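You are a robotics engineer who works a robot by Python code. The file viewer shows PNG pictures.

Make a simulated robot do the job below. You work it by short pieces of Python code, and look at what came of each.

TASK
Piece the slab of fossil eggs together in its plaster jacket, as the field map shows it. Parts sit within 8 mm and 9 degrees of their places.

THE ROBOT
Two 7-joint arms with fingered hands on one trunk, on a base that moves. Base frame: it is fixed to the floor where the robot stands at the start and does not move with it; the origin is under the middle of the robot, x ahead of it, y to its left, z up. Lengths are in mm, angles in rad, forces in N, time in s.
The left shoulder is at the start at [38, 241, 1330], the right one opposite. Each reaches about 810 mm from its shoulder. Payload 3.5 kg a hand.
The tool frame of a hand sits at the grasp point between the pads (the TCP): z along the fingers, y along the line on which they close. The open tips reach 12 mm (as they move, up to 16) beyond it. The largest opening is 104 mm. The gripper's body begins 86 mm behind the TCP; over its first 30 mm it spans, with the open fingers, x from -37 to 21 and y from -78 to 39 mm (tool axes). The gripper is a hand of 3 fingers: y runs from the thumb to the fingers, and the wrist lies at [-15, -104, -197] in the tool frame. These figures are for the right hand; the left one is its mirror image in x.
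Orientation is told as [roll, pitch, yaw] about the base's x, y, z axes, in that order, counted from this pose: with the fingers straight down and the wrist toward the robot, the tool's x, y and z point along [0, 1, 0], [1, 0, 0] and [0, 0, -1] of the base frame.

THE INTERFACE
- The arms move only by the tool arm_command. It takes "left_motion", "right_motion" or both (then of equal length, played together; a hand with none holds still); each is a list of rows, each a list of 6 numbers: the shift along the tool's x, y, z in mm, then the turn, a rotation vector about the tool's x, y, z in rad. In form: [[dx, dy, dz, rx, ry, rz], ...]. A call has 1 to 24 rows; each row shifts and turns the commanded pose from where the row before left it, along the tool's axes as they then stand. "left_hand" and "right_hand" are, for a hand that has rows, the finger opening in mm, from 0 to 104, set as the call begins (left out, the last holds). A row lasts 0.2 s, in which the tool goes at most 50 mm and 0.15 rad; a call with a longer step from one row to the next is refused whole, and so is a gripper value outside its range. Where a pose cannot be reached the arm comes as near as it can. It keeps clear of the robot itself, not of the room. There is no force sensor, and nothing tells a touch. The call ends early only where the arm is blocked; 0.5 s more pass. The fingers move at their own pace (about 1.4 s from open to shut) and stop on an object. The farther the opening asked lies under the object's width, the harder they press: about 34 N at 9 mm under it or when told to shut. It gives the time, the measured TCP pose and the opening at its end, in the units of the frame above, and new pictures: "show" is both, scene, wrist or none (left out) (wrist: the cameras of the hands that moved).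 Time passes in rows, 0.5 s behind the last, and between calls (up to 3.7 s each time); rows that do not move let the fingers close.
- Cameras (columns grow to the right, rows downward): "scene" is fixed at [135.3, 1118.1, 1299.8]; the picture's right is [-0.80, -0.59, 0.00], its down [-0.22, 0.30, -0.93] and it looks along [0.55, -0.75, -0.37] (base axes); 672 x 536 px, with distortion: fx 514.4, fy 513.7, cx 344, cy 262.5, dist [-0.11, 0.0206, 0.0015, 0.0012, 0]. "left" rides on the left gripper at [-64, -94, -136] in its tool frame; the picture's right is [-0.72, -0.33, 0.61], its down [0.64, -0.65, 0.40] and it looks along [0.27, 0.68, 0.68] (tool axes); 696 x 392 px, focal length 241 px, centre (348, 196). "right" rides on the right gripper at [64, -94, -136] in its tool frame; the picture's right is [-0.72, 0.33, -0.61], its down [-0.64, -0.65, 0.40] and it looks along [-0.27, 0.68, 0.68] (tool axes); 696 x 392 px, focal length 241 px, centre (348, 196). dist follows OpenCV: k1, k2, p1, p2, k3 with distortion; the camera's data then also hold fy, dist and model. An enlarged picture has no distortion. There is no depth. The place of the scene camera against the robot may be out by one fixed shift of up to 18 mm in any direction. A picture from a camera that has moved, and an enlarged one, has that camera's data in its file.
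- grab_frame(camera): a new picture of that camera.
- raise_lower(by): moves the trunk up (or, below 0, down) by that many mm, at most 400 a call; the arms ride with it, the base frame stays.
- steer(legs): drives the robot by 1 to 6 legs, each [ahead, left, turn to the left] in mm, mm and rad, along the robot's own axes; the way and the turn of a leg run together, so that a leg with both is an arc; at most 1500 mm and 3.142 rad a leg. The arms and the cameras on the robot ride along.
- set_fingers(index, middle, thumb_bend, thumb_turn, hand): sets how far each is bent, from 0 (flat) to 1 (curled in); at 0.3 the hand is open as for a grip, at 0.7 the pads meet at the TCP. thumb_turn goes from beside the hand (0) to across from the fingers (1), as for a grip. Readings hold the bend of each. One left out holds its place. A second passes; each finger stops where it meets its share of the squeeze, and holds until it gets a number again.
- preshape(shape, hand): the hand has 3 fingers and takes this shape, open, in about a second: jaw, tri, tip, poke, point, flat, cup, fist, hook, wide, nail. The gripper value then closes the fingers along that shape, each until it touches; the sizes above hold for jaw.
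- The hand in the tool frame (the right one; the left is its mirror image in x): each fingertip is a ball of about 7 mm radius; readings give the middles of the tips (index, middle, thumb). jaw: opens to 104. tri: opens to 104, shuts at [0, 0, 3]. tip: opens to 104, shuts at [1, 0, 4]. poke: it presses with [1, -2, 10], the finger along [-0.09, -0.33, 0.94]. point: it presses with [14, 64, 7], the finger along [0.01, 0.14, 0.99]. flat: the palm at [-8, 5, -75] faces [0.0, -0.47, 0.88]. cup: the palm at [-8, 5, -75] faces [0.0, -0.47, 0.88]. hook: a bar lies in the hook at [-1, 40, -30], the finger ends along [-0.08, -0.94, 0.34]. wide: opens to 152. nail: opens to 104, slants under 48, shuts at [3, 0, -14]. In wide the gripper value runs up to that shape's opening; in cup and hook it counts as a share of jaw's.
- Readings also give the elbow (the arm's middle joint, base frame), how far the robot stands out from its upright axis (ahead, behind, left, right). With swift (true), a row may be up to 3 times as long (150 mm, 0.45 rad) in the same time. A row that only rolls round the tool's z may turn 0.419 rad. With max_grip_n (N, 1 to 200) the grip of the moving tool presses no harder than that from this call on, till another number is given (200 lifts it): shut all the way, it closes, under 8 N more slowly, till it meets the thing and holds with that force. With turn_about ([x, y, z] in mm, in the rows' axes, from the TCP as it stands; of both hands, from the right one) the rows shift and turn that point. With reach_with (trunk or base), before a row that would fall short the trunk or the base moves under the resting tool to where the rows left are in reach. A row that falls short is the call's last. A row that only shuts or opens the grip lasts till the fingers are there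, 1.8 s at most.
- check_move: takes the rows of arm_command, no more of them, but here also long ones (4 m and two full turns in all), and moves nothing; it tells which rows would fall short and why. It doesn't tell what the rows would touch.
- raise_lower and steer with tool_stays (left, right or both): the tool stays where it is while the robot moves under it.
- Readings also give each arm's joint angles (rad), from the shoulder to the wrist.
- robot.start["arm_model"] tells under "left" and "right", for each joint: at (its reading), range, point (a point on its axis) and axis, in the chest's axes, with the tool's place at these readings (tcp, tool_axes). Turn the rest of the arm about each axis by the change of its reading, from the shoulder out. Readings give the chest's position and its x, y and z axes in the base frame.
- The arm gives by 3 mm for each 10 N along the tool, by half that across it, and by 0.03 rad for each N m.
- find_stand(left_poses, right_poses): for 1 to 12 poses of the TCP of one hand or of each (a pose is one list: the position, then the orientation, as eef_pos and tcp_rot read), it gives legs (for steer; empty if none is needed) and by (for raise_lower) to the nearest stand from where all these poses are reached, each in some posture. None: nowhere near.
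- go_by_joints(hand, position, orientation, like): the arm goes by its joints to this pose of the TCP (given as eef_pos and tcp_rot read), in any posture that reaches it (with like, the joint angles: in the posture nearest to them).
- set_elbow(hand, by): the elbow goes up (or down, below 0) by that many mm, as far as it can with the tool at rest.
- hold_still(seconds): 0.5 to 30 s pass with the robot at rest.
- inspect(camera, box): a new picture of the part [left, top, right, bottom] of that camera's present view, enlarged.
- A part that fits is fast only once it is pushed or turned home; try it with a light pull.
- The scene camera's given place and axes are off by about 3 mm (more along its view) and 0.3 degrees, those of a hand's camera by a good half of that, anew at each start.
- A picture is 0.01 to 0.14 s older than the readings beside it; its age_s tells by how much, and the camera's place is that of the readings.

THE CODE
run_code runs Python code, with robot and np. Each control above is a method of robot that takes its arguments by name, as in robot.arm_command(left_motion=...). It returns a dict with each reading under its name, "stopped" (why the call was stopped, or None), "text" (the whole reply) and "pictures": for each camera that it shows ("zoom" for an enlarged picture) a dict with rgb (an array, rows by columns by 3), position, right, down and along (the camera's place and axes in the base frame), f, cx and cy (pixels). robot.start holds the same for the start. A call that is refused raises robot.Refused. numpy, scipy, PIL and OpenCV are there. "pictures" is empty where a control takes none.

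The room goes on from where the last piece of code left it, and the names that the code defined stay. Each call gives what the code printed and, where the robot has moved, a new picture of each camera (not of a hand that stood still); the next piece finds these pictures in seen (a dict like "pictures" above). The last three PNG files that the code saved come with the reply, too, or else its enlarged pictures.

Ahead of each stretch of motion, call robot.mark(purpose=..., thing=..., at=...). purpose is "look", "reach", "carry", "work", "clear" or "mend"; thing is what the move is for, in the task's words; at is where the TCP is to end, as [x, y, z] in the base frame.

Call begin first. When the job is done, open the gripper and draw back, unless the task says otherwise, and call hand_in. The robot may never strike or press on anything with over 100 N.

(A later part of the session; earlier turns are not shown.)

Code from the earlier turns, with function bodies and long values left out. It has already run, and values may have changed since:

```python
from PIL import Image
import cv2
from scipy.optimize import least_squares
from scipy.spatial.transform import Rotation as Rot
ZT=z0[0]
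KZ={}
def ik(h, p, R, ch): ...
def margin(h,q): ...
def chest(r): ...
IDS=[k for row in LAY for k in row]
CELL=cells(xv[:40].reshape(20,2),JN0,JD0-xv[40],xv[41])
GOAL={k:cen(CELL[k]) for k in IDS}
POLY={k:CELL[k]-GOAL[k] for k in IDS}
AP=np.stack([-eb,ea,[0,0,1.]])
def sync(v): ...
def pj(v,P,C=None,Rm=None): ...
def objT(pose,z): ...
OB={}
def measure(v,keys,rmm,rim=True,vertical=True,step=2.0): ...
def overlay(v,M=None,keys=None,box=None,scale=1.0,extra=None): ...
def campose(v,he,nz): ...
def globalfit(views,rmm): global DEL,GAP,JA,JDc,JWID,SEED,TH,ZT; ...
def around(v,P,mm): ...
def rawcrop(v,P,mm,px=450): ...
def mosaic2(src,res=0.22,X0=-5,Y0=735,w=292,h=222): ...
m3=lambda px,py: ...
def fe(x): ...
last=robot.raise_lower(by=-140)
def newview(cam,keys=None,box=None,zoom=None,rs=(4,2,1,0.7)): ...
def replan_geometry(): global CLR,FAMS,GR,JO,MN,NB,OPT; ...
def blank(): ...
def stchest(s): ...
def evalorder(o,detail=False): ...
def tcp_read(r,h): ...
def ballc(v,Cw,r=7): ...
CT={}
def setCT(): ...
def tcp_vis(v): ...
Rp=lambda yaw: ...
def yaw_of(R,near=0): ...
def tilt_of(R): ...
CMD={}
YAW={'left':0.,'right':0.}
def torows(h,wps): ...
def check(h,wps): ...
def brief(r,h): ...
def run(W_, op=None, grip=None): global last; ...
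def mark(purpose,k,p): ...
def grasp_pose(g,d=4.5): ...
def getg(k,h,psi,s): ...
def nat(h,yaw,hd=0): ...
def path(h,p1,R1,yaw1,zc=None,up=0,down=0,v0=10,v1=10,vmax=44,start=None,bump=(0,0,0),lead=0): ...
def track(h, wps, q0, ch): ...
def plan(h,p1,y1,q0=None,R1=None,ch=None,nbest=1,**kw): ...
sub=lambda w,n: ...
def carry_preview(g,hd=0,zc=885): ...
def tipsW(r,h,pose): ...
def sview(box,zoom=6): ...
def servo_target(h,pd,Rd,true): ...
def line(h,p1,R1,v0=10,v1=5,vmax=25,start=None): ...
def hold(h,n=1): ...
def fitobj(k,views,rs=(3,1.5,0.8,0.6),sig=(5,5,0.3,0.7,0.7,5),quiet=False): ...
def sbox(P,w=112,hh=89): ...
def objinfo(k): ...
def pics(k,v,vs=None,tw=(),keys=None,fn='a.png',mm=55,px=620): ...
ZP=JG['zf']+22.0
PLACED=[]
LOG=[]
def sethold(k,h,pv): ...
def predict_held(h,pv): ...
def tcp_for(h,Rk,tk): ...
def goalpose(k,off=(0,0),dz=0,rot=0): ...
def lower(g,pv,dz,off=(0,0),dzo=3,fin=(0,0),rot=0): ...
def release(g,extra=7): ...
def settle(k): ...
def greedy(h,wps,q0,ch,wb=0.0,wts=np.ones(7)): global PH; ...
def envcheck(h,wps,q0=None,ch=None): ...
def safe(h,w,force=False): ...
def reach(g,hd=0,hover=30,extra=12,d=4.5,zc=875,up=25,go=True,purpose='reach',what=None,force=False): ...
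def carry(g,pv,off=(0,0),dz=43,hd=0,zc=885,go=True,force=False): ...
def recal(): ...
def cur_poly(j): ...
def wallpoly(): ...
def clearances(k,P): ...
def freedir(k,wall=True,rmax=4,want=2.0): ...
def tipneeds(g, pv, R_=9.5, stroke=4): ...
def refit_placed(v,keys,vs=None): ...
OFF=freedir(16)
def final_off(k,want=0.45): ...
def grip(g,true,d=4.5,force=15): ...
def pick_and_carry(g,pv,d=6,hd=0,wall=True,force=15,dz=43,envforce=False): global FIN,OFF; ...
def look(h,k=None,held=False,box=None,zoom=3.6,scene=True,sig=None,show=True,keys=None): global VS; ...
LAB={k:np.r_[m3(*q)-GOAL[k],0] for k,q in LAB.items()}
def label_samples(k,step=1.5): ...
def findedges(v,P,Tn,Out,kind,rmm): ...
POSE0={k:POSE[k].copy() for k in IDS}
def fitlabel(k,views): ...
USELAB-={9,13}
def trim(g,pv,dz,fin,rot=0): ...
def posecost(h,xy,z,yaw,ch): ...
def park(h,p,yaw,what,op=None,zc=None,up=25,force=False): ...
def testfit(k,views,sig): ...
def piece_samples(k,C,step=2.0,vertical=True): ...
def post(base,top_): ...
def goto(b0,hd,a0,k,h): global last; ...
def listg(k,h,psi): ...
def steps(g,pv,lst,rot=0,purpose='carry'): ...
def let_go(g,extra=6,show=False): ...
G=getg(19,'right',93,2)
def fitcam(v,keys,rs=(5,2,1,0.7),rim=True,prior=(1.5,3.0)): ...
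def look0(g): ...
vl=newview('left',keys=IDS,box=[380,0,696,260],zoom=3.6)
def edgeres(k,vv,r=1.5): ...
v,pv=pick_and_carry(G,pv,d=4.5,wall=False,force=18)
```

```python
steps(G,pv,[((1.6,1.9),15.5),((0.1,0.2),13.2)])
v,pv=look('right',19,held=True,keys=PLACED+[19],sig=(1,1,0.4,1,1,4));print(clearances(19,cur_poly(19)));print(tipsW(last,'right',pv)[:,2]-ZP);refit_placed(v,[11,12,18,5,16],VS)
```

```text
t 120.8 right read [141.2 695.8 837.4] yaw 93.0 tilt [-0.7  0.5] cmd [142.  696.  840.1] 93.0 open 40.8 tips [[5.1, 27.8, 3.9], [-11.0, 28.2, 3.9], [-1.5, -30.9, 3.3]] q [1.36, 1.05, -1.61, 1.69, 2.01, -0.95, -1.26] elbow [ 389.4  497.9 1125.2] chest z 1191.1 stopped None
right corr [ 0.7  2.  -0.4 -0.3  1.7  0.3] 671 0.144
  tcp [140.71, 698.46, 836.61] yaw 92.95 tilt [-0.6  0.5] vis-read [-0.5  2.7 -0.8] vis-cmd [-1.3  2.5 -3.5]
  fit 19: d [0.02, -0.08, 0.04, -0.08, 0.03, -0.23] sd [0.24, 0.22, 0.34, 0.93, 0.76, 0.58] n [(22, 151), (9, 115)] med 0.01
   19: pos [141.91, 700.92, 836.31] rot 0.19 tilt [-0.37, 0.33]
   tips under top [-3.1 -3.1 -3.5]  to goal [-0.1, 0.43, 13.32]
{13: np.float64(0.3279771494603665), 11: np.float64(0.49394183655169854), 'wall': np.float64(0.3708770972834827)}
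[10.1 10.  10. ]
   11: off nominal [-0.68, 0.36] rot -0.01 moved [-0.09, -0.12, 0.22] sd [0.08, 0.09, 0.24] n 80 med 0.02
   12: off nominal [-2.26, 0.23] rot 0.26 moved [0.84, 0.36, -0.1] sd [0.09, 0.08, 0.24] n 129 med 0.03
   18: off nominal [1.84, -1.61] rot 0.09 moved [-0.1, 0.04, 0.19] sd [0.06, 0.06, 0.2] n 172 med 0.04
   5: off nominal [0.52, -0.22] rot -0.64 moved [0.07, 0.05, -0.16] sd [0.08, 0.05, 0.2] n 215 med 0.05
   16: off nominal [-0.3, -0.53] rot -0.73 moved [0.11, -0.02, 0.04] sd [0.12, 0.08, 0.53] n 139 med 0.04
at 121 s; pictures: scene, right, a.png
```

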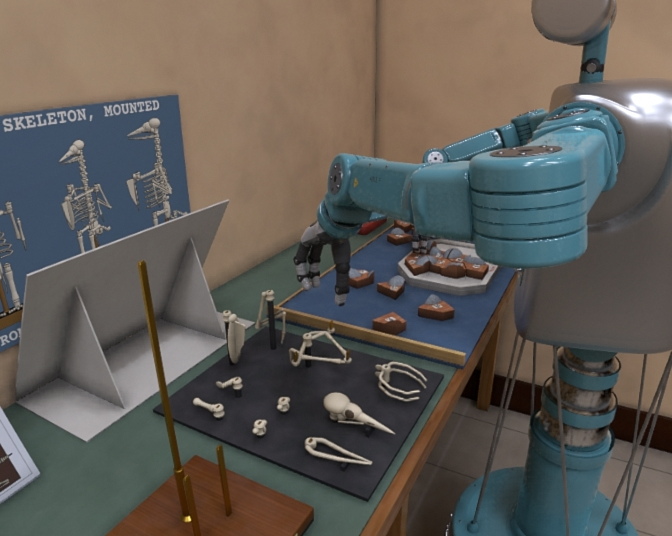

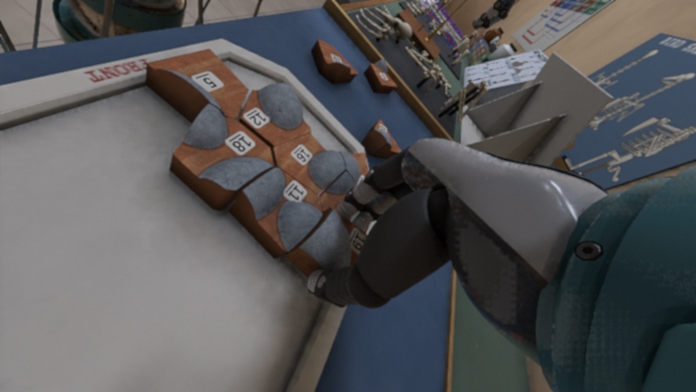

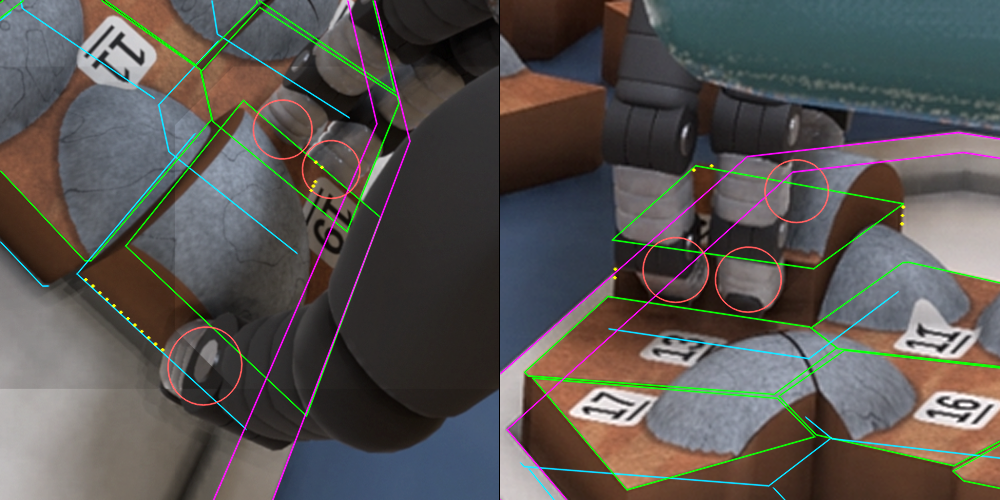

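```python
ok,v,pv=let_go(G,extra=5,show=True);print(ok);listg(8,'right',-180);listg(9,'right',0);listg(7,'right',-178)
```

```text
t 122.0 right read [141.2 695.8 837.5] yaw 93.0 tilt [-0.7  0.3] cmd [142.  696.  840.1] 93.0 open 54.8 tips [[6.4, 35.9, 3.6], [-10.6, 34.8, 3.8], [0.5, -36.4, 3.4]] q [1.36, 1.05, -1.61, 1.69, 2.01, -0.95, -1.26] elbow [ 389.4  497.9 1125.2] chest z 1191.1 stopped None
right corr [ 0.6  1.6 -0.8 -0.5  1.8 -0.1] 678 0.118
  tcp [140.5, 698.14, 836.25] yaw 92.89 tilt [-0.7  0.5] vis-read [-0.7  2.4 -1.3] vis-cmd [-1.5  2.1 -3.9]
  fit 19: d [0.21, -0.56, -0.7, 0.46, -0.3, -0.57] sd [0.35, 0.48, 0.69, 1.11, 0.84, 0.87] n [(84, 146)] med 0.05
   19: pos [142.12, 700.36, 822.28] rot -0.38 tilt [-0.3, -0.46]
   tips under top [11.1 10.6 10. ]  to goal [0.11, -0.13, -0.7]
   19: off nominal [0.57, -0.52] rot -0.64 moved [0.47, -0.39, -0.26] sd [0.09, 0.15, 0.37] n 88 med 0.06
True
  piece 8 psi -180 skew 17 w 54.5 s_com -2.2
   s -10 mg 2.6 H {18: 19, 5: 2} dist {18: 0.0, 5: 7.2} M {'rail': np.float64(1.2)}
   s -8 mg 4.6 H {18: 19} dist {18: 0.0, 5: 8.2} M {'rail': np.float64(2.2)}
   s -6 mg 6.6 H {18: 18} dist {18: 0.0, 5: 9.6} M {'rail': np.float64(3.2)}
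   s -4 mg 8.6 H {18: 17} dist {18: 0.0, 5: 11.1} M {}
   s -2 mg 10.6 H {18: 16} dist {18: 0.0, 5: 12.8} M {}
   s 0 mg 11.0 H {18: 14} dist {18: 0.0} M {}
   s 2 mg 8.9 H {18: 12} dist {18: 0.0} M {}
   s 4 mg 6.9 H {18: 10} dist {18: 0.0} M {}
   s 6 mg 4.8 H {18: 8} dist {18: 0.0} M {}
   s 8 mg 2.7 H {18: 8} dist {18: 0.0} M {}
  piece 9 psi 0 skew -4 w 52.8 s_com -0.2
   s -10 mg 4.3 H {} dist {} M {}
   s -8 mg 6.3 H {} dist {} M {}
   s -6 mg 8.3 H {} dist {} M {}
   s -4 mg 10.3 H {} dist {} M {}
   s -2 mg 12.3 H {} dist {} M {}
   s 0 mg 14.3 H {} dist {} M {}
   s 2 mg 15.2 H {} dist {} M {}
   s 4 mg 13.2 H {} dist {} M {}
   s 6 mg 11.2 H {} dist {} M {}
   s 8 mg 9.2 H {} dist {19: 11.9} M {}
   s 10 mg 7.2 H {} dist {19: 10.5} M {}
   s 12 mg 5.2 H {} dist {19: 9.3} M {}
   s 14 mg 3.2 H {} dist {19: 8.4} M {}
  piece 7 psi -178 skew -6 w 48.5 s_com 0.5
   s -12 mg 4.3 H {18: 18} dist {11: 12.8, 18: 3.5, 19: 11.0} M {4: np.float64(3.3)}
   s -10 mg 6.3 H {18: 16} dist {18: 5.5} M {4: np.float64(2.8)}
   s -8 mg 8.3 H {} dist {18: 7.5} M {4: np.float64(2.7)}
   s -6 mg 10.3 H {} dist {18: 9.5} M {4: np.float64(3.0)}
   s -4 mg 12.3 H {} dist {18: 11.5} M {4: np.float64(3.7)}
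   s -2 mg 14.3 H {} dist {} M {}
   s 0 mg 16.3 H {} dist {} M {}
   s 2 mg 18.3 H {} dist {} M {}
   s 4 mg 17.2 H {} dist {} M {4: np.float64(3.6)}
   s 6 mg 15.2 H {} dist {} M {4: np.float64(3.0)}
   s 8 mg 13.2 H {} dist {} M {4: np.float64(2.7)}
   s 10 mg 11.2 H {} dist {} M {4: np.float64(2.8)}
   s 12 mg 9.2 H {} dist {} M {4: np.float64(3.3)}
   s 14 mg 7.2 H {} dist {} M {}
at 122 s; pictures: scene, right, a.png
```

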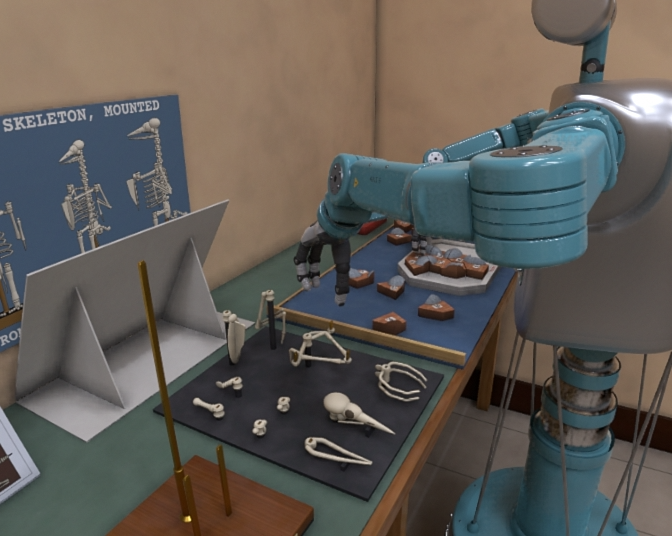

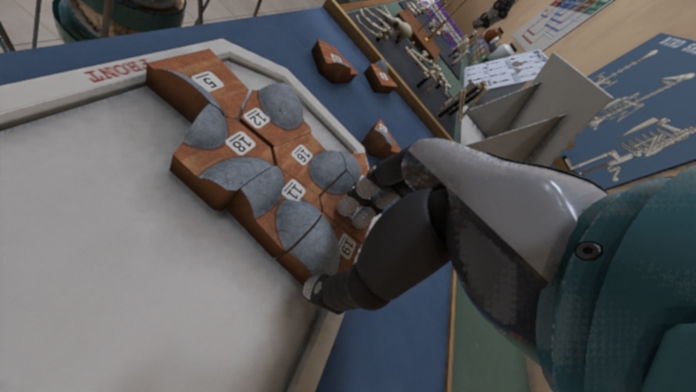

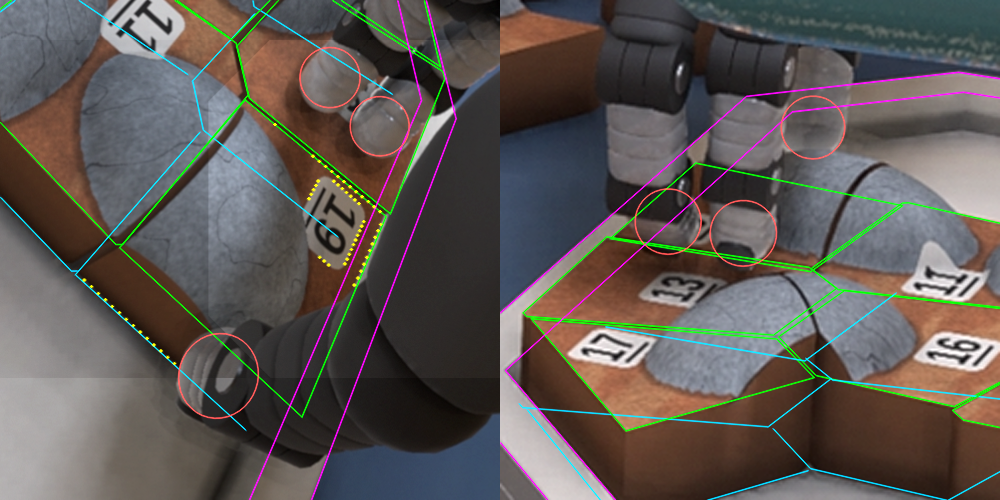

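```python
def carry_preview(g,hd=0,zc=885,dz=13):
    h=g['h'];p,y=grasp_pose(g);y=nat(h,y,hd);R,t=OB[g['k']];loc=R.T@(p-t);pp=np.r_[GOAL[g['k']],ZP+dz]+loc;yp=nat(h,g['psi'],hd)
    w1,q=plan(h,p,y,zc=875,up=25,down=30);ok1,q=envcheck(h,w1);w2,q2=plan(h,pp,yp,q0=q,zc=zc,up=30,down=40,start=w1[-1]);ok2,_=envcheck(h,w2,q)
    a=sub(w1,10);c=check(h,a+sub(w2,24-len(a)));print('pick',p,round(y,1),'place',pp,round(yp,1),len(a),c);return ok1 and ok2 and 'every row' in c
G=getg(8,'right',-180,5)
if carry_preview(G) and reach(G): v,pv=look0(G)
```

```text
plan right: cost 7.8 margin 0.41 bump 60,50 lead 0 rows 24 q end [-0.24, 0.43, 0.82, 1.95, 0.3, -1.34, 0.49] elbow [286.5 251.6 934.2] maxX 398
  env ok n 24/24 elbow X 393..445 zmin 1132 wrist/cam X 242..434 Ymax 717 minmargin 0.41 qend [1.41, 1.86, -2.03, 1.95, 0.45, -0.8, 1.81]
 plan right: cost 11.2 margin 0.17 bump -80,0 lead 0 rows 35 q end [1.13, 0.93, -1.4, 2.01, -1.44, 1.75, 1.1] elbow [ 367.3  505.1 1080.1] maxX 444
  env ok n 35/35 elbow X 296..438 zmin 1197 wrist/cam X 137..434 Ymax 657 minmargin 0.00 qend [-1.09, 2.56, 0.51, 2.01, -0.91, 1.01, 0.79]
pick [515.7 545.3 808.3] -58.9 place [152.7 552.7 835.5] 180.2 10 every row is in reach
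 plan right: cost 7.5 margin 0.41 bump 60,50 lead 0 rows 23 q end [-0.24, 0.47, 0.86, 2.01, 0.33, -1.44, 0.5] elbow [297.1 254.  939.8] maxX 398
  env ok n 23/23 elbow X 393..445 zmin 1132 wrist/cam X 242..434 Ymax 717 minmargin 0.41 qend [1.42, 1.93, -1.93, 2.01, 0.55, -0.85, 1.69]
t 122.8 right read [140.7 696.1 863.1] yaw 93.0 tilt [-0.7  0.3] cmd [142.3 696.1 866.8] 92.9 open 54.8 tips [[5.6, 34.3, 4.2], [-10.6, 34.8, 3.8], [0.5, -36.4, 3.4]] q [1.4, 1.08, -1.59, 1.73, 2.01, -0.99, -1.21] elbow [ 393.5  491.6 1136.8] chest z 1191.1 stopped None
t 127.4 right read [514.5 544.8 834.7] yaw -59.1 tilt [0.2 0.2] cmd [515.7 545.3 838.3] -58.9 open 67.8 tips [[5.3, 40.3, 4.0], [-11.3, 40.9, 4.5], [-0.6, -42.2, 3.1]] q [1.52, 1.94, -2.01, 2.0, 0.55, -0.86, 1.66] elbow [ 430.   247.1 1193.4] chest z 1192.3 stopped None
right corr [-1.5 -0.5 -0.5  0.1  0.5 -1.2] 232 0.063
  tcp [514.29, 546.35, 833.17] yaw -59.15 tilt [0.3 0.3] vis-read [-0.2  1.5 -1.5] vis-cmd [-1.4  1.1 -5.2]
  fit 8: d [0.04, -0.02, 0.0, -0.03, -0.05, 0.05] sd [0.09, 0.05, 0.1, 0.1, 0.09, 0.18] n [(172, 204)] med 0.06
   label 8 [11.1, -10.41] 42 0.06
at 127 s; pictures: scene, right
```

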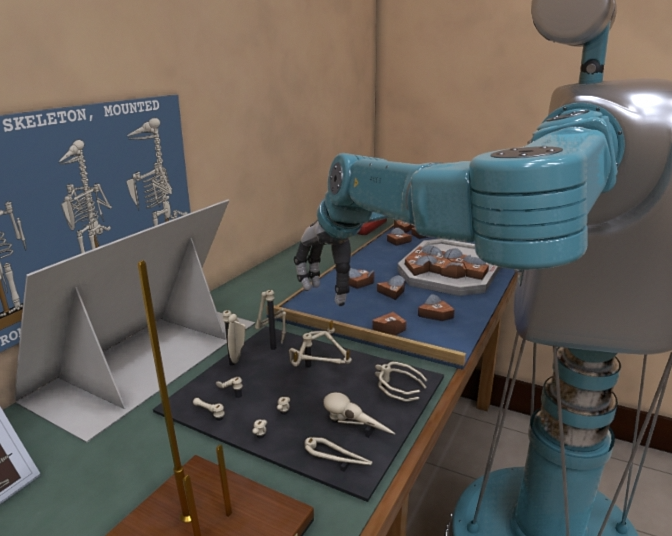

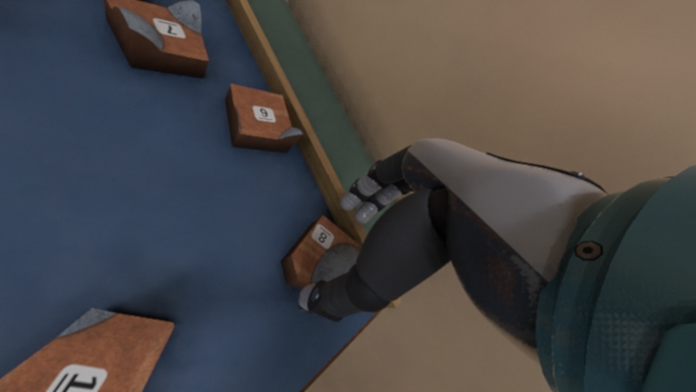

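```python
def rebase(h,n=8):
    L=[l for l in LOG if l[0]==h][-n:]+[(h,CMD[h],pv)];c=np.mean([l[1][0] for l in L],0)
    def f(x):
        R=Rot.from_rotvec(x[3:]/1000).as_matrix();return np.concatenate([np.r_[(R@(l[1][0]-c)+c+x[:3]-l[2][0])/0.7,Rot.from_matrix(R@l[1][1]@l[2][1].T).as_rotvec()*1000/6] for l in L])
    s=least_squares(f,np.zeros(6));x=s.x;R=Rot.from_rotvec(x[3:]/1000).as_matrix();print('rebase',h,x,np.sqrt(np.mean(s.fun**2)).round(2))
    T_=lambda q:(R@(q[0]-c)+c+x[:3],R@q[1]);CMD[h]=T_(CMD[h])
    for i,l in enumerate(LOG):
        if l[0]==h: LOG[i]=(l[0],T_(l[1]))+tuple(l[2:])
rebase('right',10)
p,y=grasp_pose(G);R,t=OB[8];pp=np.r_[GOAL[8],ZP+13]+R.T@(p-t);s0=(p,Rp(y-360 if y>180 else y),nat('right',y))
q0=np.array(last['right_joint angles'])
qq,EE=ik('right',AP.T@p,AP.T@s0[1],chest(last));okk=(margin('right',qq)>0.1)&(qq[:,5]<0)&(qq[:,1]<1.57)
for zel in (None,1100,1030,980):
    q_=q0 if zel is None else qq[okk][np.abs(EE[okk][:,2]-zel+1e3*((EE[okk]@AP.T)[:,0]<250)).argmin()]
    print('elbow',zel,np.round(q_,2).tolist())
    for o in plan('right',pp,180.2,q0=q_,zc=885,up=30,down=40,start=s0,nbest=4): print('  ',o[2:5],end='');envcheck('right',o[5],q_)
```

```text
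rebase right [-1.2  2.6 -2.9 -1.6  5.6 -4.7] 0.48
elbow None [1.52, 1.94, -2.01, 2.0, 0.55, -0.86, 1.66]
 plan right: cost 11.2 margin 0.17 bump -80,0 lead 0 rows 35 q end [1.12, 0.93, -1.4, 2.01, -1.45, 1.75, 1.09] elbow [ 366.6  504.4 1080.7] maxX 444
   (-80, 0, 0)  env ok n 35/35 elbow X 294..435 zmin 1189 wrist/cam X 137..434 Ymax 657 minmargin 0.00 qend [-1.09, 2.56, 0.5, 2.01, -0.91, 1.01, 0.79]
   (60, 0, 0)  env ok n 35/35 elbow X 359..444 zmin 1159 wrist/cam X 137..483 Ymax 667 minmargin 0.43 qend [1.63, 0.89, -2.03, 2.01, 1.88, -1.43, -2.12]
   (130, 0, 0.7)  env ok n 36/36 elbow X 360..444 zmin 1156 wrist/cam X 137..566 Ymax 722 minmargin 0.36 qend [1.61, 0.89, -2.0, 2.01, 1.87, -1.44, -2.12]
   (90, 0, 0.7)  env ok n 35/35 elbow X 343..444 zmin 1178 wrist/cam X 137..543 Ymax 698 minmargin 0.15 qend [1.82, 0.8, -2.29, 2.01, 1.99, -1.27, -2.18]
elbow 1100 [-0.91, 0.99, 0.68, 1.94, 0.49, -1.01, 1.29]
 plan right: cost 9.3 margin 0.16 bump 0,60 lead 0 rows 35 q end [1.12, 0.93, -1.4, 2.01, 1.69, -1.75, -2.05] elbow [ 366.6  504.4 1080.7] maxX 403
   (0, 60, 0)  env ok n 35/35 elbow X 312..444 zmin 1097 wrist/cam X 137..434 Ymax 666 minmargin 0.00 qend [-1.15, 2.49, 0.6, 2.01, 2.14, -1.09, -2.29]
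   (30, 0, -0.7)  env ok n 36/36 elbow X 312..444 zmin 1097 wrist/cam X 137..434 Ymax 660 minmargin 0.00 qend [-1.15, 2.49, 0.6, 2.01, 2.14, -1.09, -2.29]
   (60, 50, -0.7)  env ok n 36/36 elbow X 312..444 zmin 1097 wrist/cam X 137..434 Ymax 669 minmargin 0.00 qend [-1.15, 2.49, 0.6, 2.01, 2.14, -1.09, -2.29]
   (60, 50, 0)  env ok n 35/35 elbow X 312..444 zmin 1097 wrist/cam X 137..449 Ymax 680 minmargin 0.00 qend [-1.15, 2.49, 0.6, 2.01, 2.14, -1.09, -2.29]
elbow 1030 [-0.65, 0.8, 0.67, 1.94, 0.46, -1.14, 1.02]
 plan right: cost 9.1 margin 0.16 bump 0,60 lead 0 rows 35 q end [1.12, 0.93, -1.4, 2.01, 1.69, -1.75, -2.05] elbow [ 366.6  504.4 1080.7] maxX 403
   (0, 60, 0)  env ok n 35/35 elbow X 312..443 zmin 1039 wrist/cam X 137..434 Ymax 666 minmargin 0.00 qend [-1.15, 2.49, 0.6, 2.01, 2.14, -1.09, -2.29]
   (30, 0, -0.7)  env ok n 36/36 elbow X 312..444 zmin 1039 wrist/cam X 137..434 Ymax 660 minmargin 0.00 qend [-1.15, 2.49, 0.6, 2.01, 2.14, -1.09, -2.29]
   (60, 50, 0)  env ok n 35/35 elbow X 312..443 zmin 1039 wrist/cam X 137..449 Ymax 680 minmargin 0.00 qend [-1.15, 2.49, 0.6, 2.01, 2.14, -1.09, -2.29]
   (60, 50, -0.7)  env ok n 36/36 elbow X 312..443 zmin 1039 wrist/cam X 137..434 Ymax 669 minmargin 0.00 qend [-1.15, 2.49, 0.6, 2.01, 2.14, -1.09, -2.29]
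elbow 980 [-0.44, 0.61, 0.73, 1.94, 0.39, -1.25, 0.75]
 plan right: cost 8.9 margin 0.16 bump 0,60 lead 0 rows 35 q end [1.12, 0.93, -1.4, 2.01, 1.69, -1.75, -2.05] elbow [ 366.6  504.4 1080.7] maxX 403
   (0, 60, 0)  env ok n 35/35 elbow X 332..429 zmin 982 wrist/cam X 137..434 Ymax 666 minmargin 0.00 qend [0.85, 0.87, -1.06, 2.01, 1.59, -1.94, -2.04]
   (60, 50, 0)  env ok n 35/35 elbow X 332..424 zmin 982 wrist/cam X 137..449 Ymax 680 minmargin 0.00 qend [0.86, 0.88, -1.07, 2.01, 1.59, -1.93, -2.04]
   (60, 50, -0.7)  env ok n 36/36 elbow X 332..422 zmin 982 wrist/cam X 137..434 Ymax 669 minmargin 0.00 qend [0.84, 0.87, -1.05, 2.01, 1.59, -1.95, -2.04]
   (30, 0, -0.7)  env ok n 36/36 elbow X 332..436 zmin 982 wrist/cam X 137..434 Ymax 660 minmargin 0.00 qend [0.84, 0.87, -1.05, 2.01, 1.59, -1.95, -2.04]
at 127 s; pictures: none, as the robot has not moved
```

```python
def envok(h,wps,Q,E):
    Bd=np.array([p+R@t for p,R,y in wps for t in (KZ[h]['wt'],CT[h][0])])
    return len(Q)==len(wps) and E[:,0].max()<625 and Bd[:,0].max()<630 and not((Bd[:,0]<-285)&(Bd[:,1]>730)).any() and not((E[:,1]>400)&(E[:,2]<900)).any()
def plan(h,p1,y1,q0=None,R1=None,ch=None,nbest=1,**kw):
    q0=np.array(last[h+'_joint angles']) if q0 is None else q0;ch=ch or chest(last);R1=Rp(y1) if R1 is None else R1;res_=[]
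    p0=(kw.get('start') or CMD[h])[0];sh=AP@(ch[0]+ch[1]@KZ[h]['S']);u=((p0+p1)/2-sh)*[1,1,0];u/=np.linalg.norm(u);w=np.array([-u[1],u[0],0])
    for a,b in ((0,0),(30,0),(60,0),(90,0),(130,0),(-40,0),(-80,0),(60,50),(60,-50),(0,60),(0,-60)):
        for lead in (0,0.7,-0.7):
            wp=path(h,p1,R1,y1,bump=u*a+w*b,lead=lead,**kw);Q,E=greedy(h,wp,q0,ch,0.1)
            if len(Q)<len(wp): res_.append((1e3-len(Q)/len(wp),-1,a,b,lead,wp,None,None));continue
            mg=margin(h,Q);dq=np.diff(np.vstack([q0,Q]),axis=0);Ln=np.linalg.norm(np.diff([p0]+[x[0] for x in wp],axis=0),axis=1).sum()
            c=2*(dq**2).sum()+50*(np.abs(dq).max()>0.9)+20*(np.clip(0.2-mg,0,1)**2).sum()+10*(np.clip(0.55-Q[:,3],0,1)**2).sum()+2*np.clip(Q[-1,1]-1.5,0,9)+Ln/100+len(wp)*0.1+abs(lead)*0.1+(0 if envok(h,wp,Q,E) else 30+max(0,E[:,0].max()-625)/10)
            res_.append((c,mg.min(),a,b,lead,wp,Q,E))
    res_.sort(key=lambda x:x[0]);b=res_[0]
    print(f' plan {h}: cost {b[0]:.1f} margin {b[1]:.2f} bump {b[2]},{b[3]} lead {b[4]} rows {len(b[5])}')
    return (b[5],None if b[6] is None else b[6][-1]) if nbest==1 else res_[:nbest]
v,pv=pick_and_carry(G,pv,d=5,wall=False,force=18)
```

```text
t 128.5 right read [514.7 544.7 815.8] yaw -58.8 tilt [-1.4 -0.5] cmd [515.3 545.  808. ] -58.8 open 66.9 tips [[5.3, 40.3, 4.0], [-10.5, 38.1, 2.7], [-0.6, -42.2, 3.1]] q [1.52, 1.89, -2.09, 1.97, 0.43, -0.84, 1.77] elbow [ 434.   263.5 1186. ] chest z 1190.4 stopped None
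t 130.1 right read [515.5 545.  811.2] yaw -58.8 tilt [-0.5 -0.1] cmd [515.3 545.  808. ] -58.8 open 49.4 tips [[6.4, 31.1, 3.8], [-10.3, 32.1, 4.7], [0.7, -34.5, 2.8]] q [1.52, 1.88, -2.1, 1.96, 0.45, -0.82, 1.77] elbow [ 436.7  266.6 1186.1] chest z 1191.1 stopped None
right corr [-2.7 -0.3 -0.8 -0.3  0.3 -0.6] 119 0.047
  tcp [515.23, 546.59, 809.49] yaw -58.74 tilt [-0.4 -0.1] vis-read [-0.3  1.6 -1.7] vis-cmd [-0.1  1.6  1.5]
  fit 8: d [-0.64, -0.05, -0.12, -0.41, -0.3, -0.76] sd [0.23, 0.06, 0.28, 0.3, 0.3, 0.22] n [(145, 204)] med 0.04
   8: pos [518.56, 541.5, 808.72] rot 120.25 tilt [-0.35, 0.44]
   tips under top [-2.7 -3.8 -2.2]  to goal [370.91, -10.12, -14.26]
  at goal {18: -1.46, 5: -0.09, 'wall': 0.89} offset [ 2.6 -3.1] clr 2.22
  final offset [ 1.4 -1. ] {18: -0.1, 5: 1.28, 'wall': -0.11}
  tip needs [{'rim': -1.1}, {'rim': -0.0}, {18: 11.7}]
CHECK GRIP
at 130 s; pictures: scene, right, a.png
```

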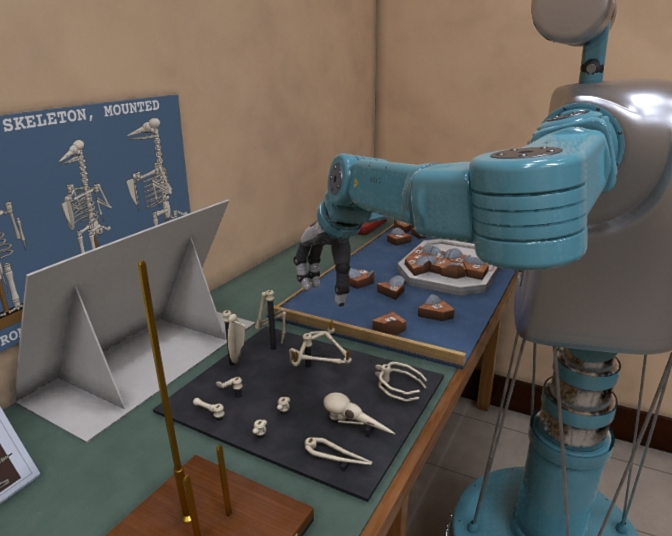

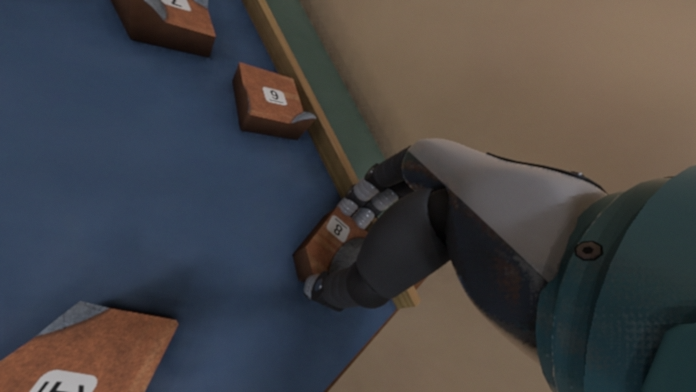

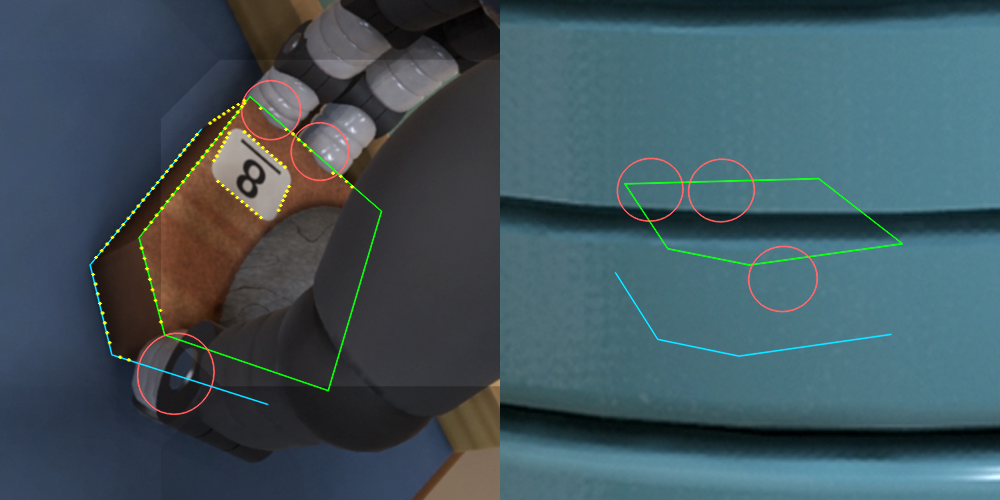

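```python
import inspect as _insp, time
v,pv=look('right',8)
```

```text
right corr [-2.7 -0.3 -0.8 -0.3  0.4 -0.6] 118 0.044
  tcp [515.23, 546.59, 809.49] yaw -58.74 tilt [-0.4 -0.1] vis-read [-0.3  1.6 -1.7] vis-cmd [-0.1  1.6  1.5]
  fit 8: d [0.09, 0.01, -0.11, -0.03, -0.05, -0.0] sd [0.23, 0.06, 0.27, 0.3, 0.3, 0.22] n [(145, 204)] med 0.04
   8: pos [518.65, 541.51, 808.61] rot 120.25 tilt [-0.4, 0.47]
   tips under top [-2.6 -3.7 -2. ]  to goal [370.99, -10.11, -14.37]
at 130 s; pictures: a.png
```

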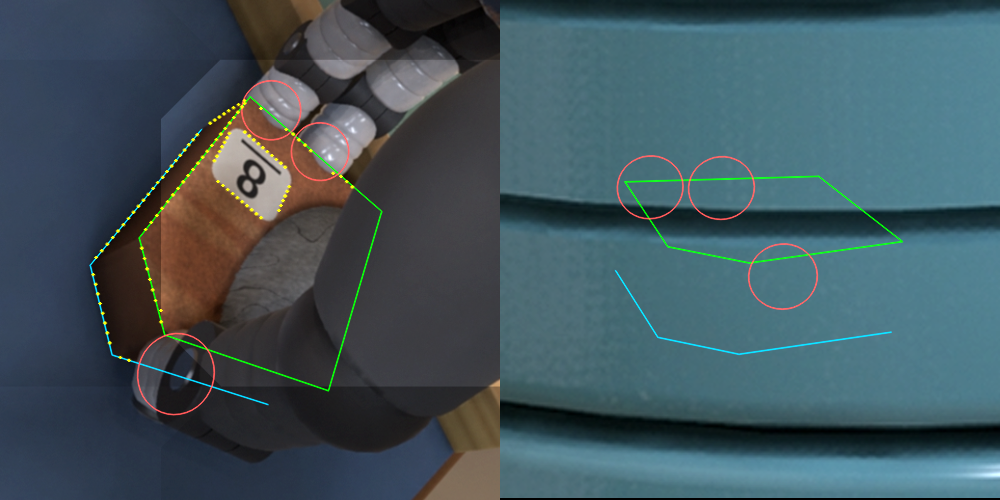

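```python
print(tipsW(last,'right',pv))
print([ (np.round(l[3][0]-l[1][0],1).tolist(),np.round(l[2][0]-l[3][0],1).tolist()) for l in LOG[-12:]])
r=robot.inspect(camera='right',box=[60,0,520,392]);Image.fromarray(cv2.convertScaleAbs(r['pictures']['zoom']['rgb'],alpha=1.3)).save('a.png')
```

```text
[[538.5 568.2 805.9]
 [548.  554.5 805. ]
 [485.4 529.3 806.4]]
[([0.1, -1.1, 2.3], [0.2, 1.8, -1.9]), ([0.2, -1.6, 0.9], [-0.1, 1.5, -0.5]), ([-0.2, -2.2, 1.3], [0.2, 2.1, -0.8]), ([2.1, -2.1, 0.4], [-2.1, 2.6, -0.3]), ([-0.2, -1.7, 1.7], [-0.1, 1.8, -1.2]), ([-0.2, -1.8, 1.3], [-0.1, 1.8, -1.4]), ([0.5, -1.6, -0.3], [-0.0, 1.3, 0.2]), ([0.9, -3.4, 0.3], [-1.1, 3.0, -0.7]), ([0.3, -2.7, 0.4], [-0.5, 2.7, -0.8]), ([0.3, -2.7, 0.5], [-0.7, 2.4, -1.3]), ([0.2, 0.0, 3.2], [-0.3, 1.6, -1.7]), ([0.2, 0.0, 3.2], [-0.3, 1.6, -1.7])]
at 130 s; pictures: a.png
```

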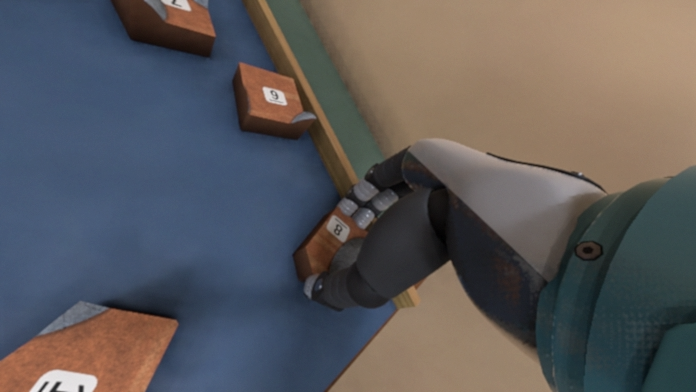

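```python
v=newview('right',keys=[j for j in IDS if j!=8],box=[0,0,481,392],zoom=3.6)
ex=[]
for X,z,col in ((560,786.8,(255,0,0)),(565,786.8,(0,255,0)),(570,786.8,(0,0,255)),(565,809,(255,255,0)),(577,809,(255,0,255))):
    ex.append((np.array([[X,y,z] for y in np.linspace(470,800,12)]+[[X,y,z] for y in np.linspace(800,470,12)]),col))
im=overlay(v,keys=[8,9],extra=ex,box=[700,0,1731,1200],scale=0.9);print(v['rgb'].shape)
Image.fromarray(cv2.convertScaleAbs(im,alpha=1.3)).save('a.png')
```

```text
right corr [-2.7 -0.3 -0.8 -0.3  0.4 -0.6] 119 0.04
(1407, 1727, 3)
at 130 s; pictures: a.png
```

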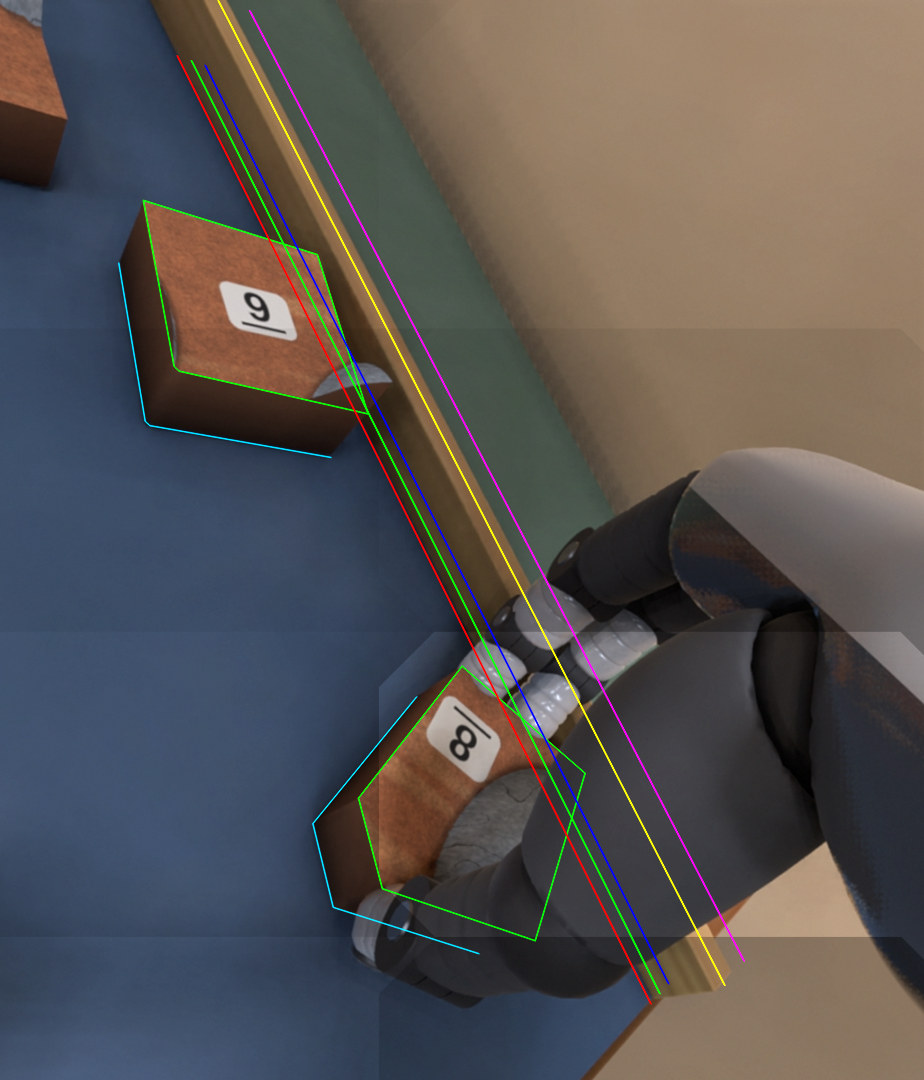

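```python
v,pv=look('right',8,show=False);sethold(8,'right',pv)
print(tipneeds(G,pv))
if carry(G,pv,off=OFF,hd=0,dz=43):
    v,pv=look('right',8,held=True,keys=PLACED+[8]);sethold(8,'right',pv)
```

```text
right corr [-2.7 -0.3 -0.8 -0.3  0.4 -0.6] 119 0.045
  tcp [515.23, 546.59, 809.49] yaw -58.74 tilt [-0.4 -0.1] vis-read [-0.3  1.6 -1.7] vis-cmd [-0.1  1.6  1.5]
  fit 8: d [0.08, 0.01, -0.09, 0.02, -0.03, 0.01] sd [0.23, 0.06, 0.27, 0.3, 0.3, 0.22] n [(145, 204)] med 0.04
   8: pos [518.73, 541.51, 808.52] rot 120.26 tilt [-0.44, 0.45]
   tips under top [-2.6 -3.6 -1.9]  to goal [371.07, -10.11, -14.46]
  tip needs [{'rim': -1.2}, {'rim': -0.2}, {18: 11.4}]
11.4
 plan right: cost 10.4 margin 0.30 bump 60,50 lead -0.7 rows 35
  env ok n 35/35 elbow X 374..444 zmin 1120 wrist/cam X 138..434 Ymax 666 minmargin 0.30 qend [1.35, 0.97, -1.59, 2.09, 1.81, -1.7, -2.03]
t 138.7 right read [157.8 545.2 866.6] yaw 181.1 tilt [-0.1  0.6] cmd [156.4 547.9 866. ] 181.0 open 48.0 tips [[4.0, 31.4, 3.9], [-10.1, 32.5, 3.9], [0.1, -34.3, 3.1]] q [1.38, 0.98, -1.63, 2.1, 1.82, -1.68, -2.02] elbow [ 378.4  516.  1122.7] chest z 1190.4 stopped None
right corr [-0.8  2.  -0.2  2.7 -3.3 -0.3] 309 0.065
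  tcp [156.58, 546.68, 865.37] yaw 181.12 tilt [-0.1  0.8] vis-read [-1.2  1.5 -1.2] vis-cmd [ 0.2 -1.2 -0.6]
  fit 8: d [0.12, 0.11, -0.35, 0.56, -3.07, -0.87] sd [0.19, 0.38, 0.55, 0.56, 0.36, 0.28] n [(105, 204)] med 0.02
   8: pos [150.57, 546.32, 863.96] rot -0.77 tilt [-3.33, -0.73]
   tips under top [-2.6 -2.  -2.5]  to goal [2.91, -5.3, 40.97]
at 139 s; pictures: scene, right, a.png
```

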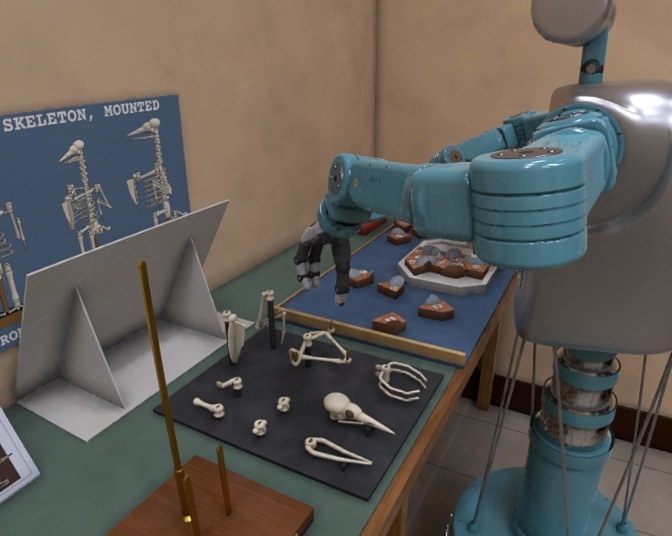

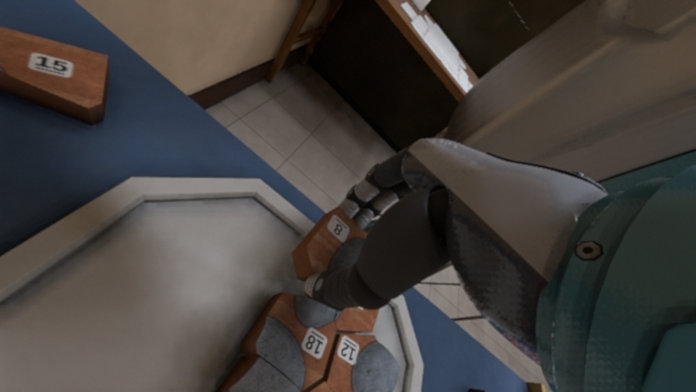

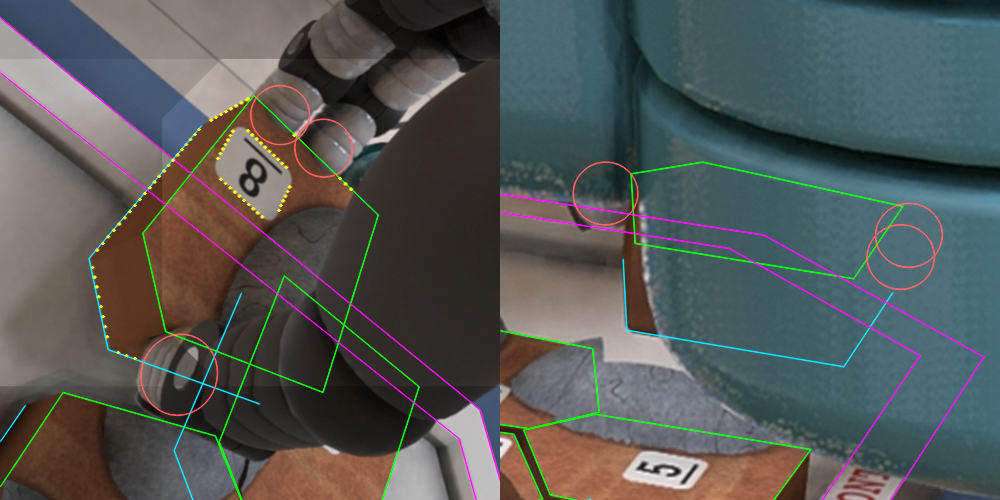

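```python
print(tipneeds(G,pv));print({j:round(float(x),2) for j,x in clearances(8,CELL[8]).items()},{j:round(float(x),2) for j,x in clearances(8,CELL[8]+OFF).items()})
steps(G,pv,[(OFF,14.5)])
v,pv=look('right',8,held=True,keys=PLACED+[8],sig=(1,1,0.4,1.5,1.5,4));sethold(8,'right',pv)
print({j:round(float(x),2) for j,x in clearances(8,cur_poly(8)).items()});tipneeds(G,pv)
```

```text
tip needs [{'rim': -1.2}, {'rim': -1.8}, {18: 12.9}]
12.9
{18: -1.46, 5: -0.09, 'wall': 0.89} {18: 2.22, 5: 2.4, 'wall': -2.18}
t 140.0 right read [156.3 548.2 841.3] yaw 181.9 tilt [-0.9 -2.7] cmd [156.1 550.2 839.2] 181.8 open 48.1 tips [[5.3, 30.8, 3.7], [-10.8, 30.4, 3.3], [0.1, -34.3, 3.1]] q [1.32, 0.97, -1.63, 2.03, 1.79, -1.64, -2.14] elbow [ 374.   512.7 1110.4] chest z 1190.4 stopped None
right corr [-1.4  3.5 -0.4  1.1  0.2  2.1] 283 0.105
  tcp [155.87, 549.15, 838.3] yaw 182.03 tilt [-0.7 -2.7] vis-read [-0.4  0.9 -3. ] vis-cmd [-0.3 -1.1 -0.9]
  fit 8: d [-0.08, 0.42, -0.09, -0.42, 0.46, -0.22] sd [0.15, 0.27, 0.35, 0.48, 0.37, 0.31] n [(101, 181)] med 0.03
   8: pos [149.71, 549.1, 837.17] rot -0.07 tilt [0.65, 0.41]
   tips under top [-2.5 -1.5 -2.1]  to goal [2.05, -2.52, 14.19]
{18: 1.53, 5: 1.92, 'wall': -1.66}
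  tip needs [{'rim': -1.3}, {'rim': -2.3}, {18: 12.9}]
at 140 s; pictures: scene, right, a.png
```

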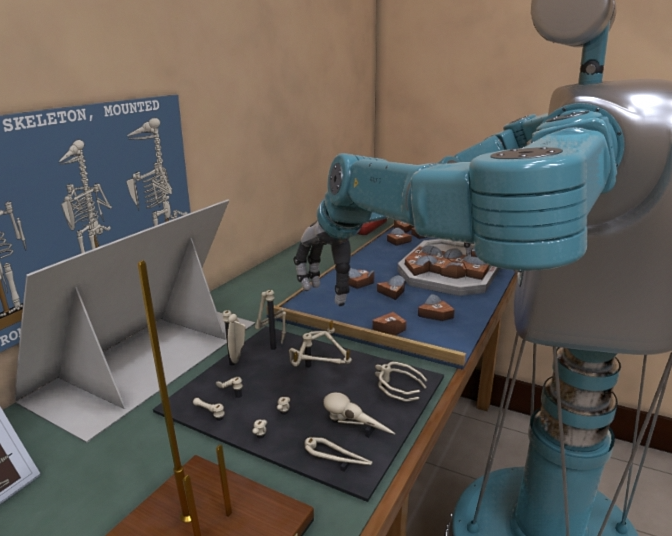

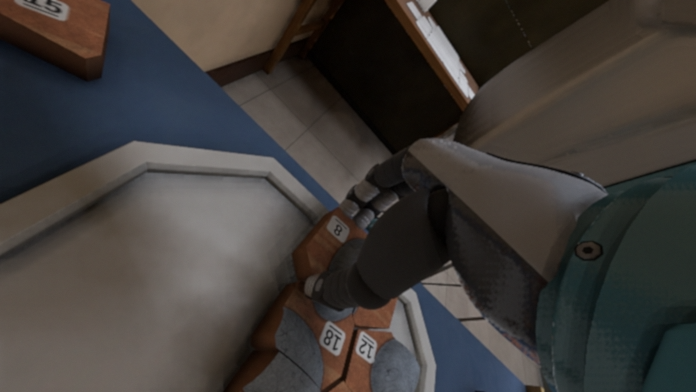

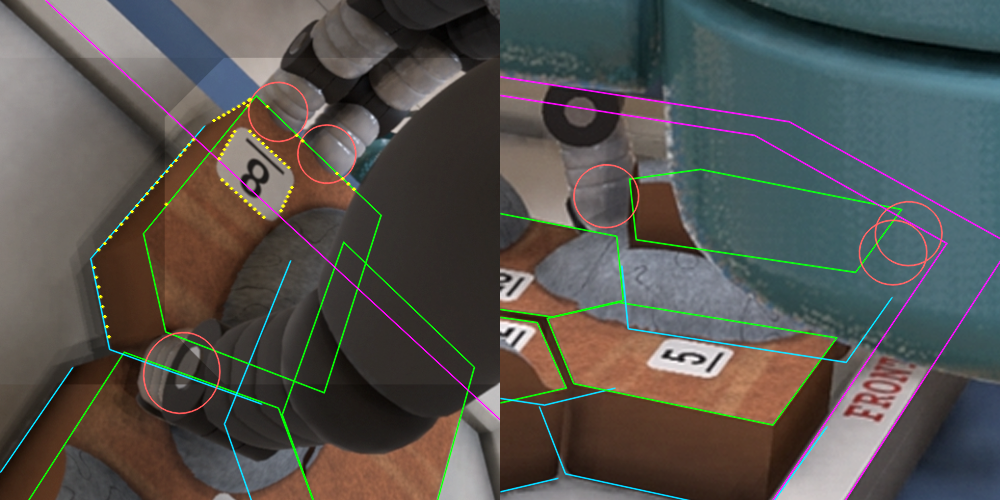

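```python
steps(G,pv,[((0.3,0.3),13.3)])
v,pv=look('right',8,held=True,keys=PLACED+[8],sig=(1,1,0.4,1.5,1.5,4));sethold(8,'right',pv)
refit_placed(v,[18,5],VS)
print({j:round(float(x),2) for j,x in clearances(8,cur_poly(8)).items()});tipneeds(G,pv)
```

```text
t 140.4 right read [155.1 550.1 839.2] yaw 181.9 tilt [-0.6 -2.2] cmd [154.4 553.  838.4] 181.8 open 48.1 tips [[5.3, 30.8, 3.7], [-10.8, 30.4, 3.3], [0.1, -34.3, 3.1]] q [1.32, 0.96, -1.63, 2.02, 1.78, -1.64, -2.13] elbow [ 370.8  513.6 1114.9] chest z 1190.4 stopped None
right corr [-0.8  2.2 -0.7  1.9  1.2 -0.4] 284 0.092
  tcp [154.95, 551.6, 837.87] yaw 181.87 tilt [-0.7 -2.2] vis-read [-0.2  1.5 -1.3] vis-cmd [ 0.6 -1.4 -0.5]
  fit 8: d [0.1, 0.04, 0.1, -0.0, 0.02, -0.11] sd [0.14, 0.23, 0.3, 0.47, 0.37, 0.31] n [(102, 169), (6, 110)] med 0.04
   8: pos [148.89, 551.6, 836.78] rot -0.33 tilt [0.13, 0.33]
   tips under top [-2.6 -1.6 -2.2]  to goal [1.23, -0.01, 13.79]
   18: off nominal [1.59, -0.29] rot -0.09 moved [-0.25, 1.32, -0.18] sd [0.06, 0.09, 0.32] n 124 med 0.02
   5: off nominal [0.87, -0.28] rot -0.58 moved [0.36, -0.06, 0.06] sd [0.11, 0.07, 0.27] n 201 med 0.05
{18: 0.21, 5: 0.93, 'wall': 0.76}
  tip needs [{'rim': -1.2}, {'rim': -2.2}, {18: 13.7}]
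at 140 s; pictures: scene, a.png
```

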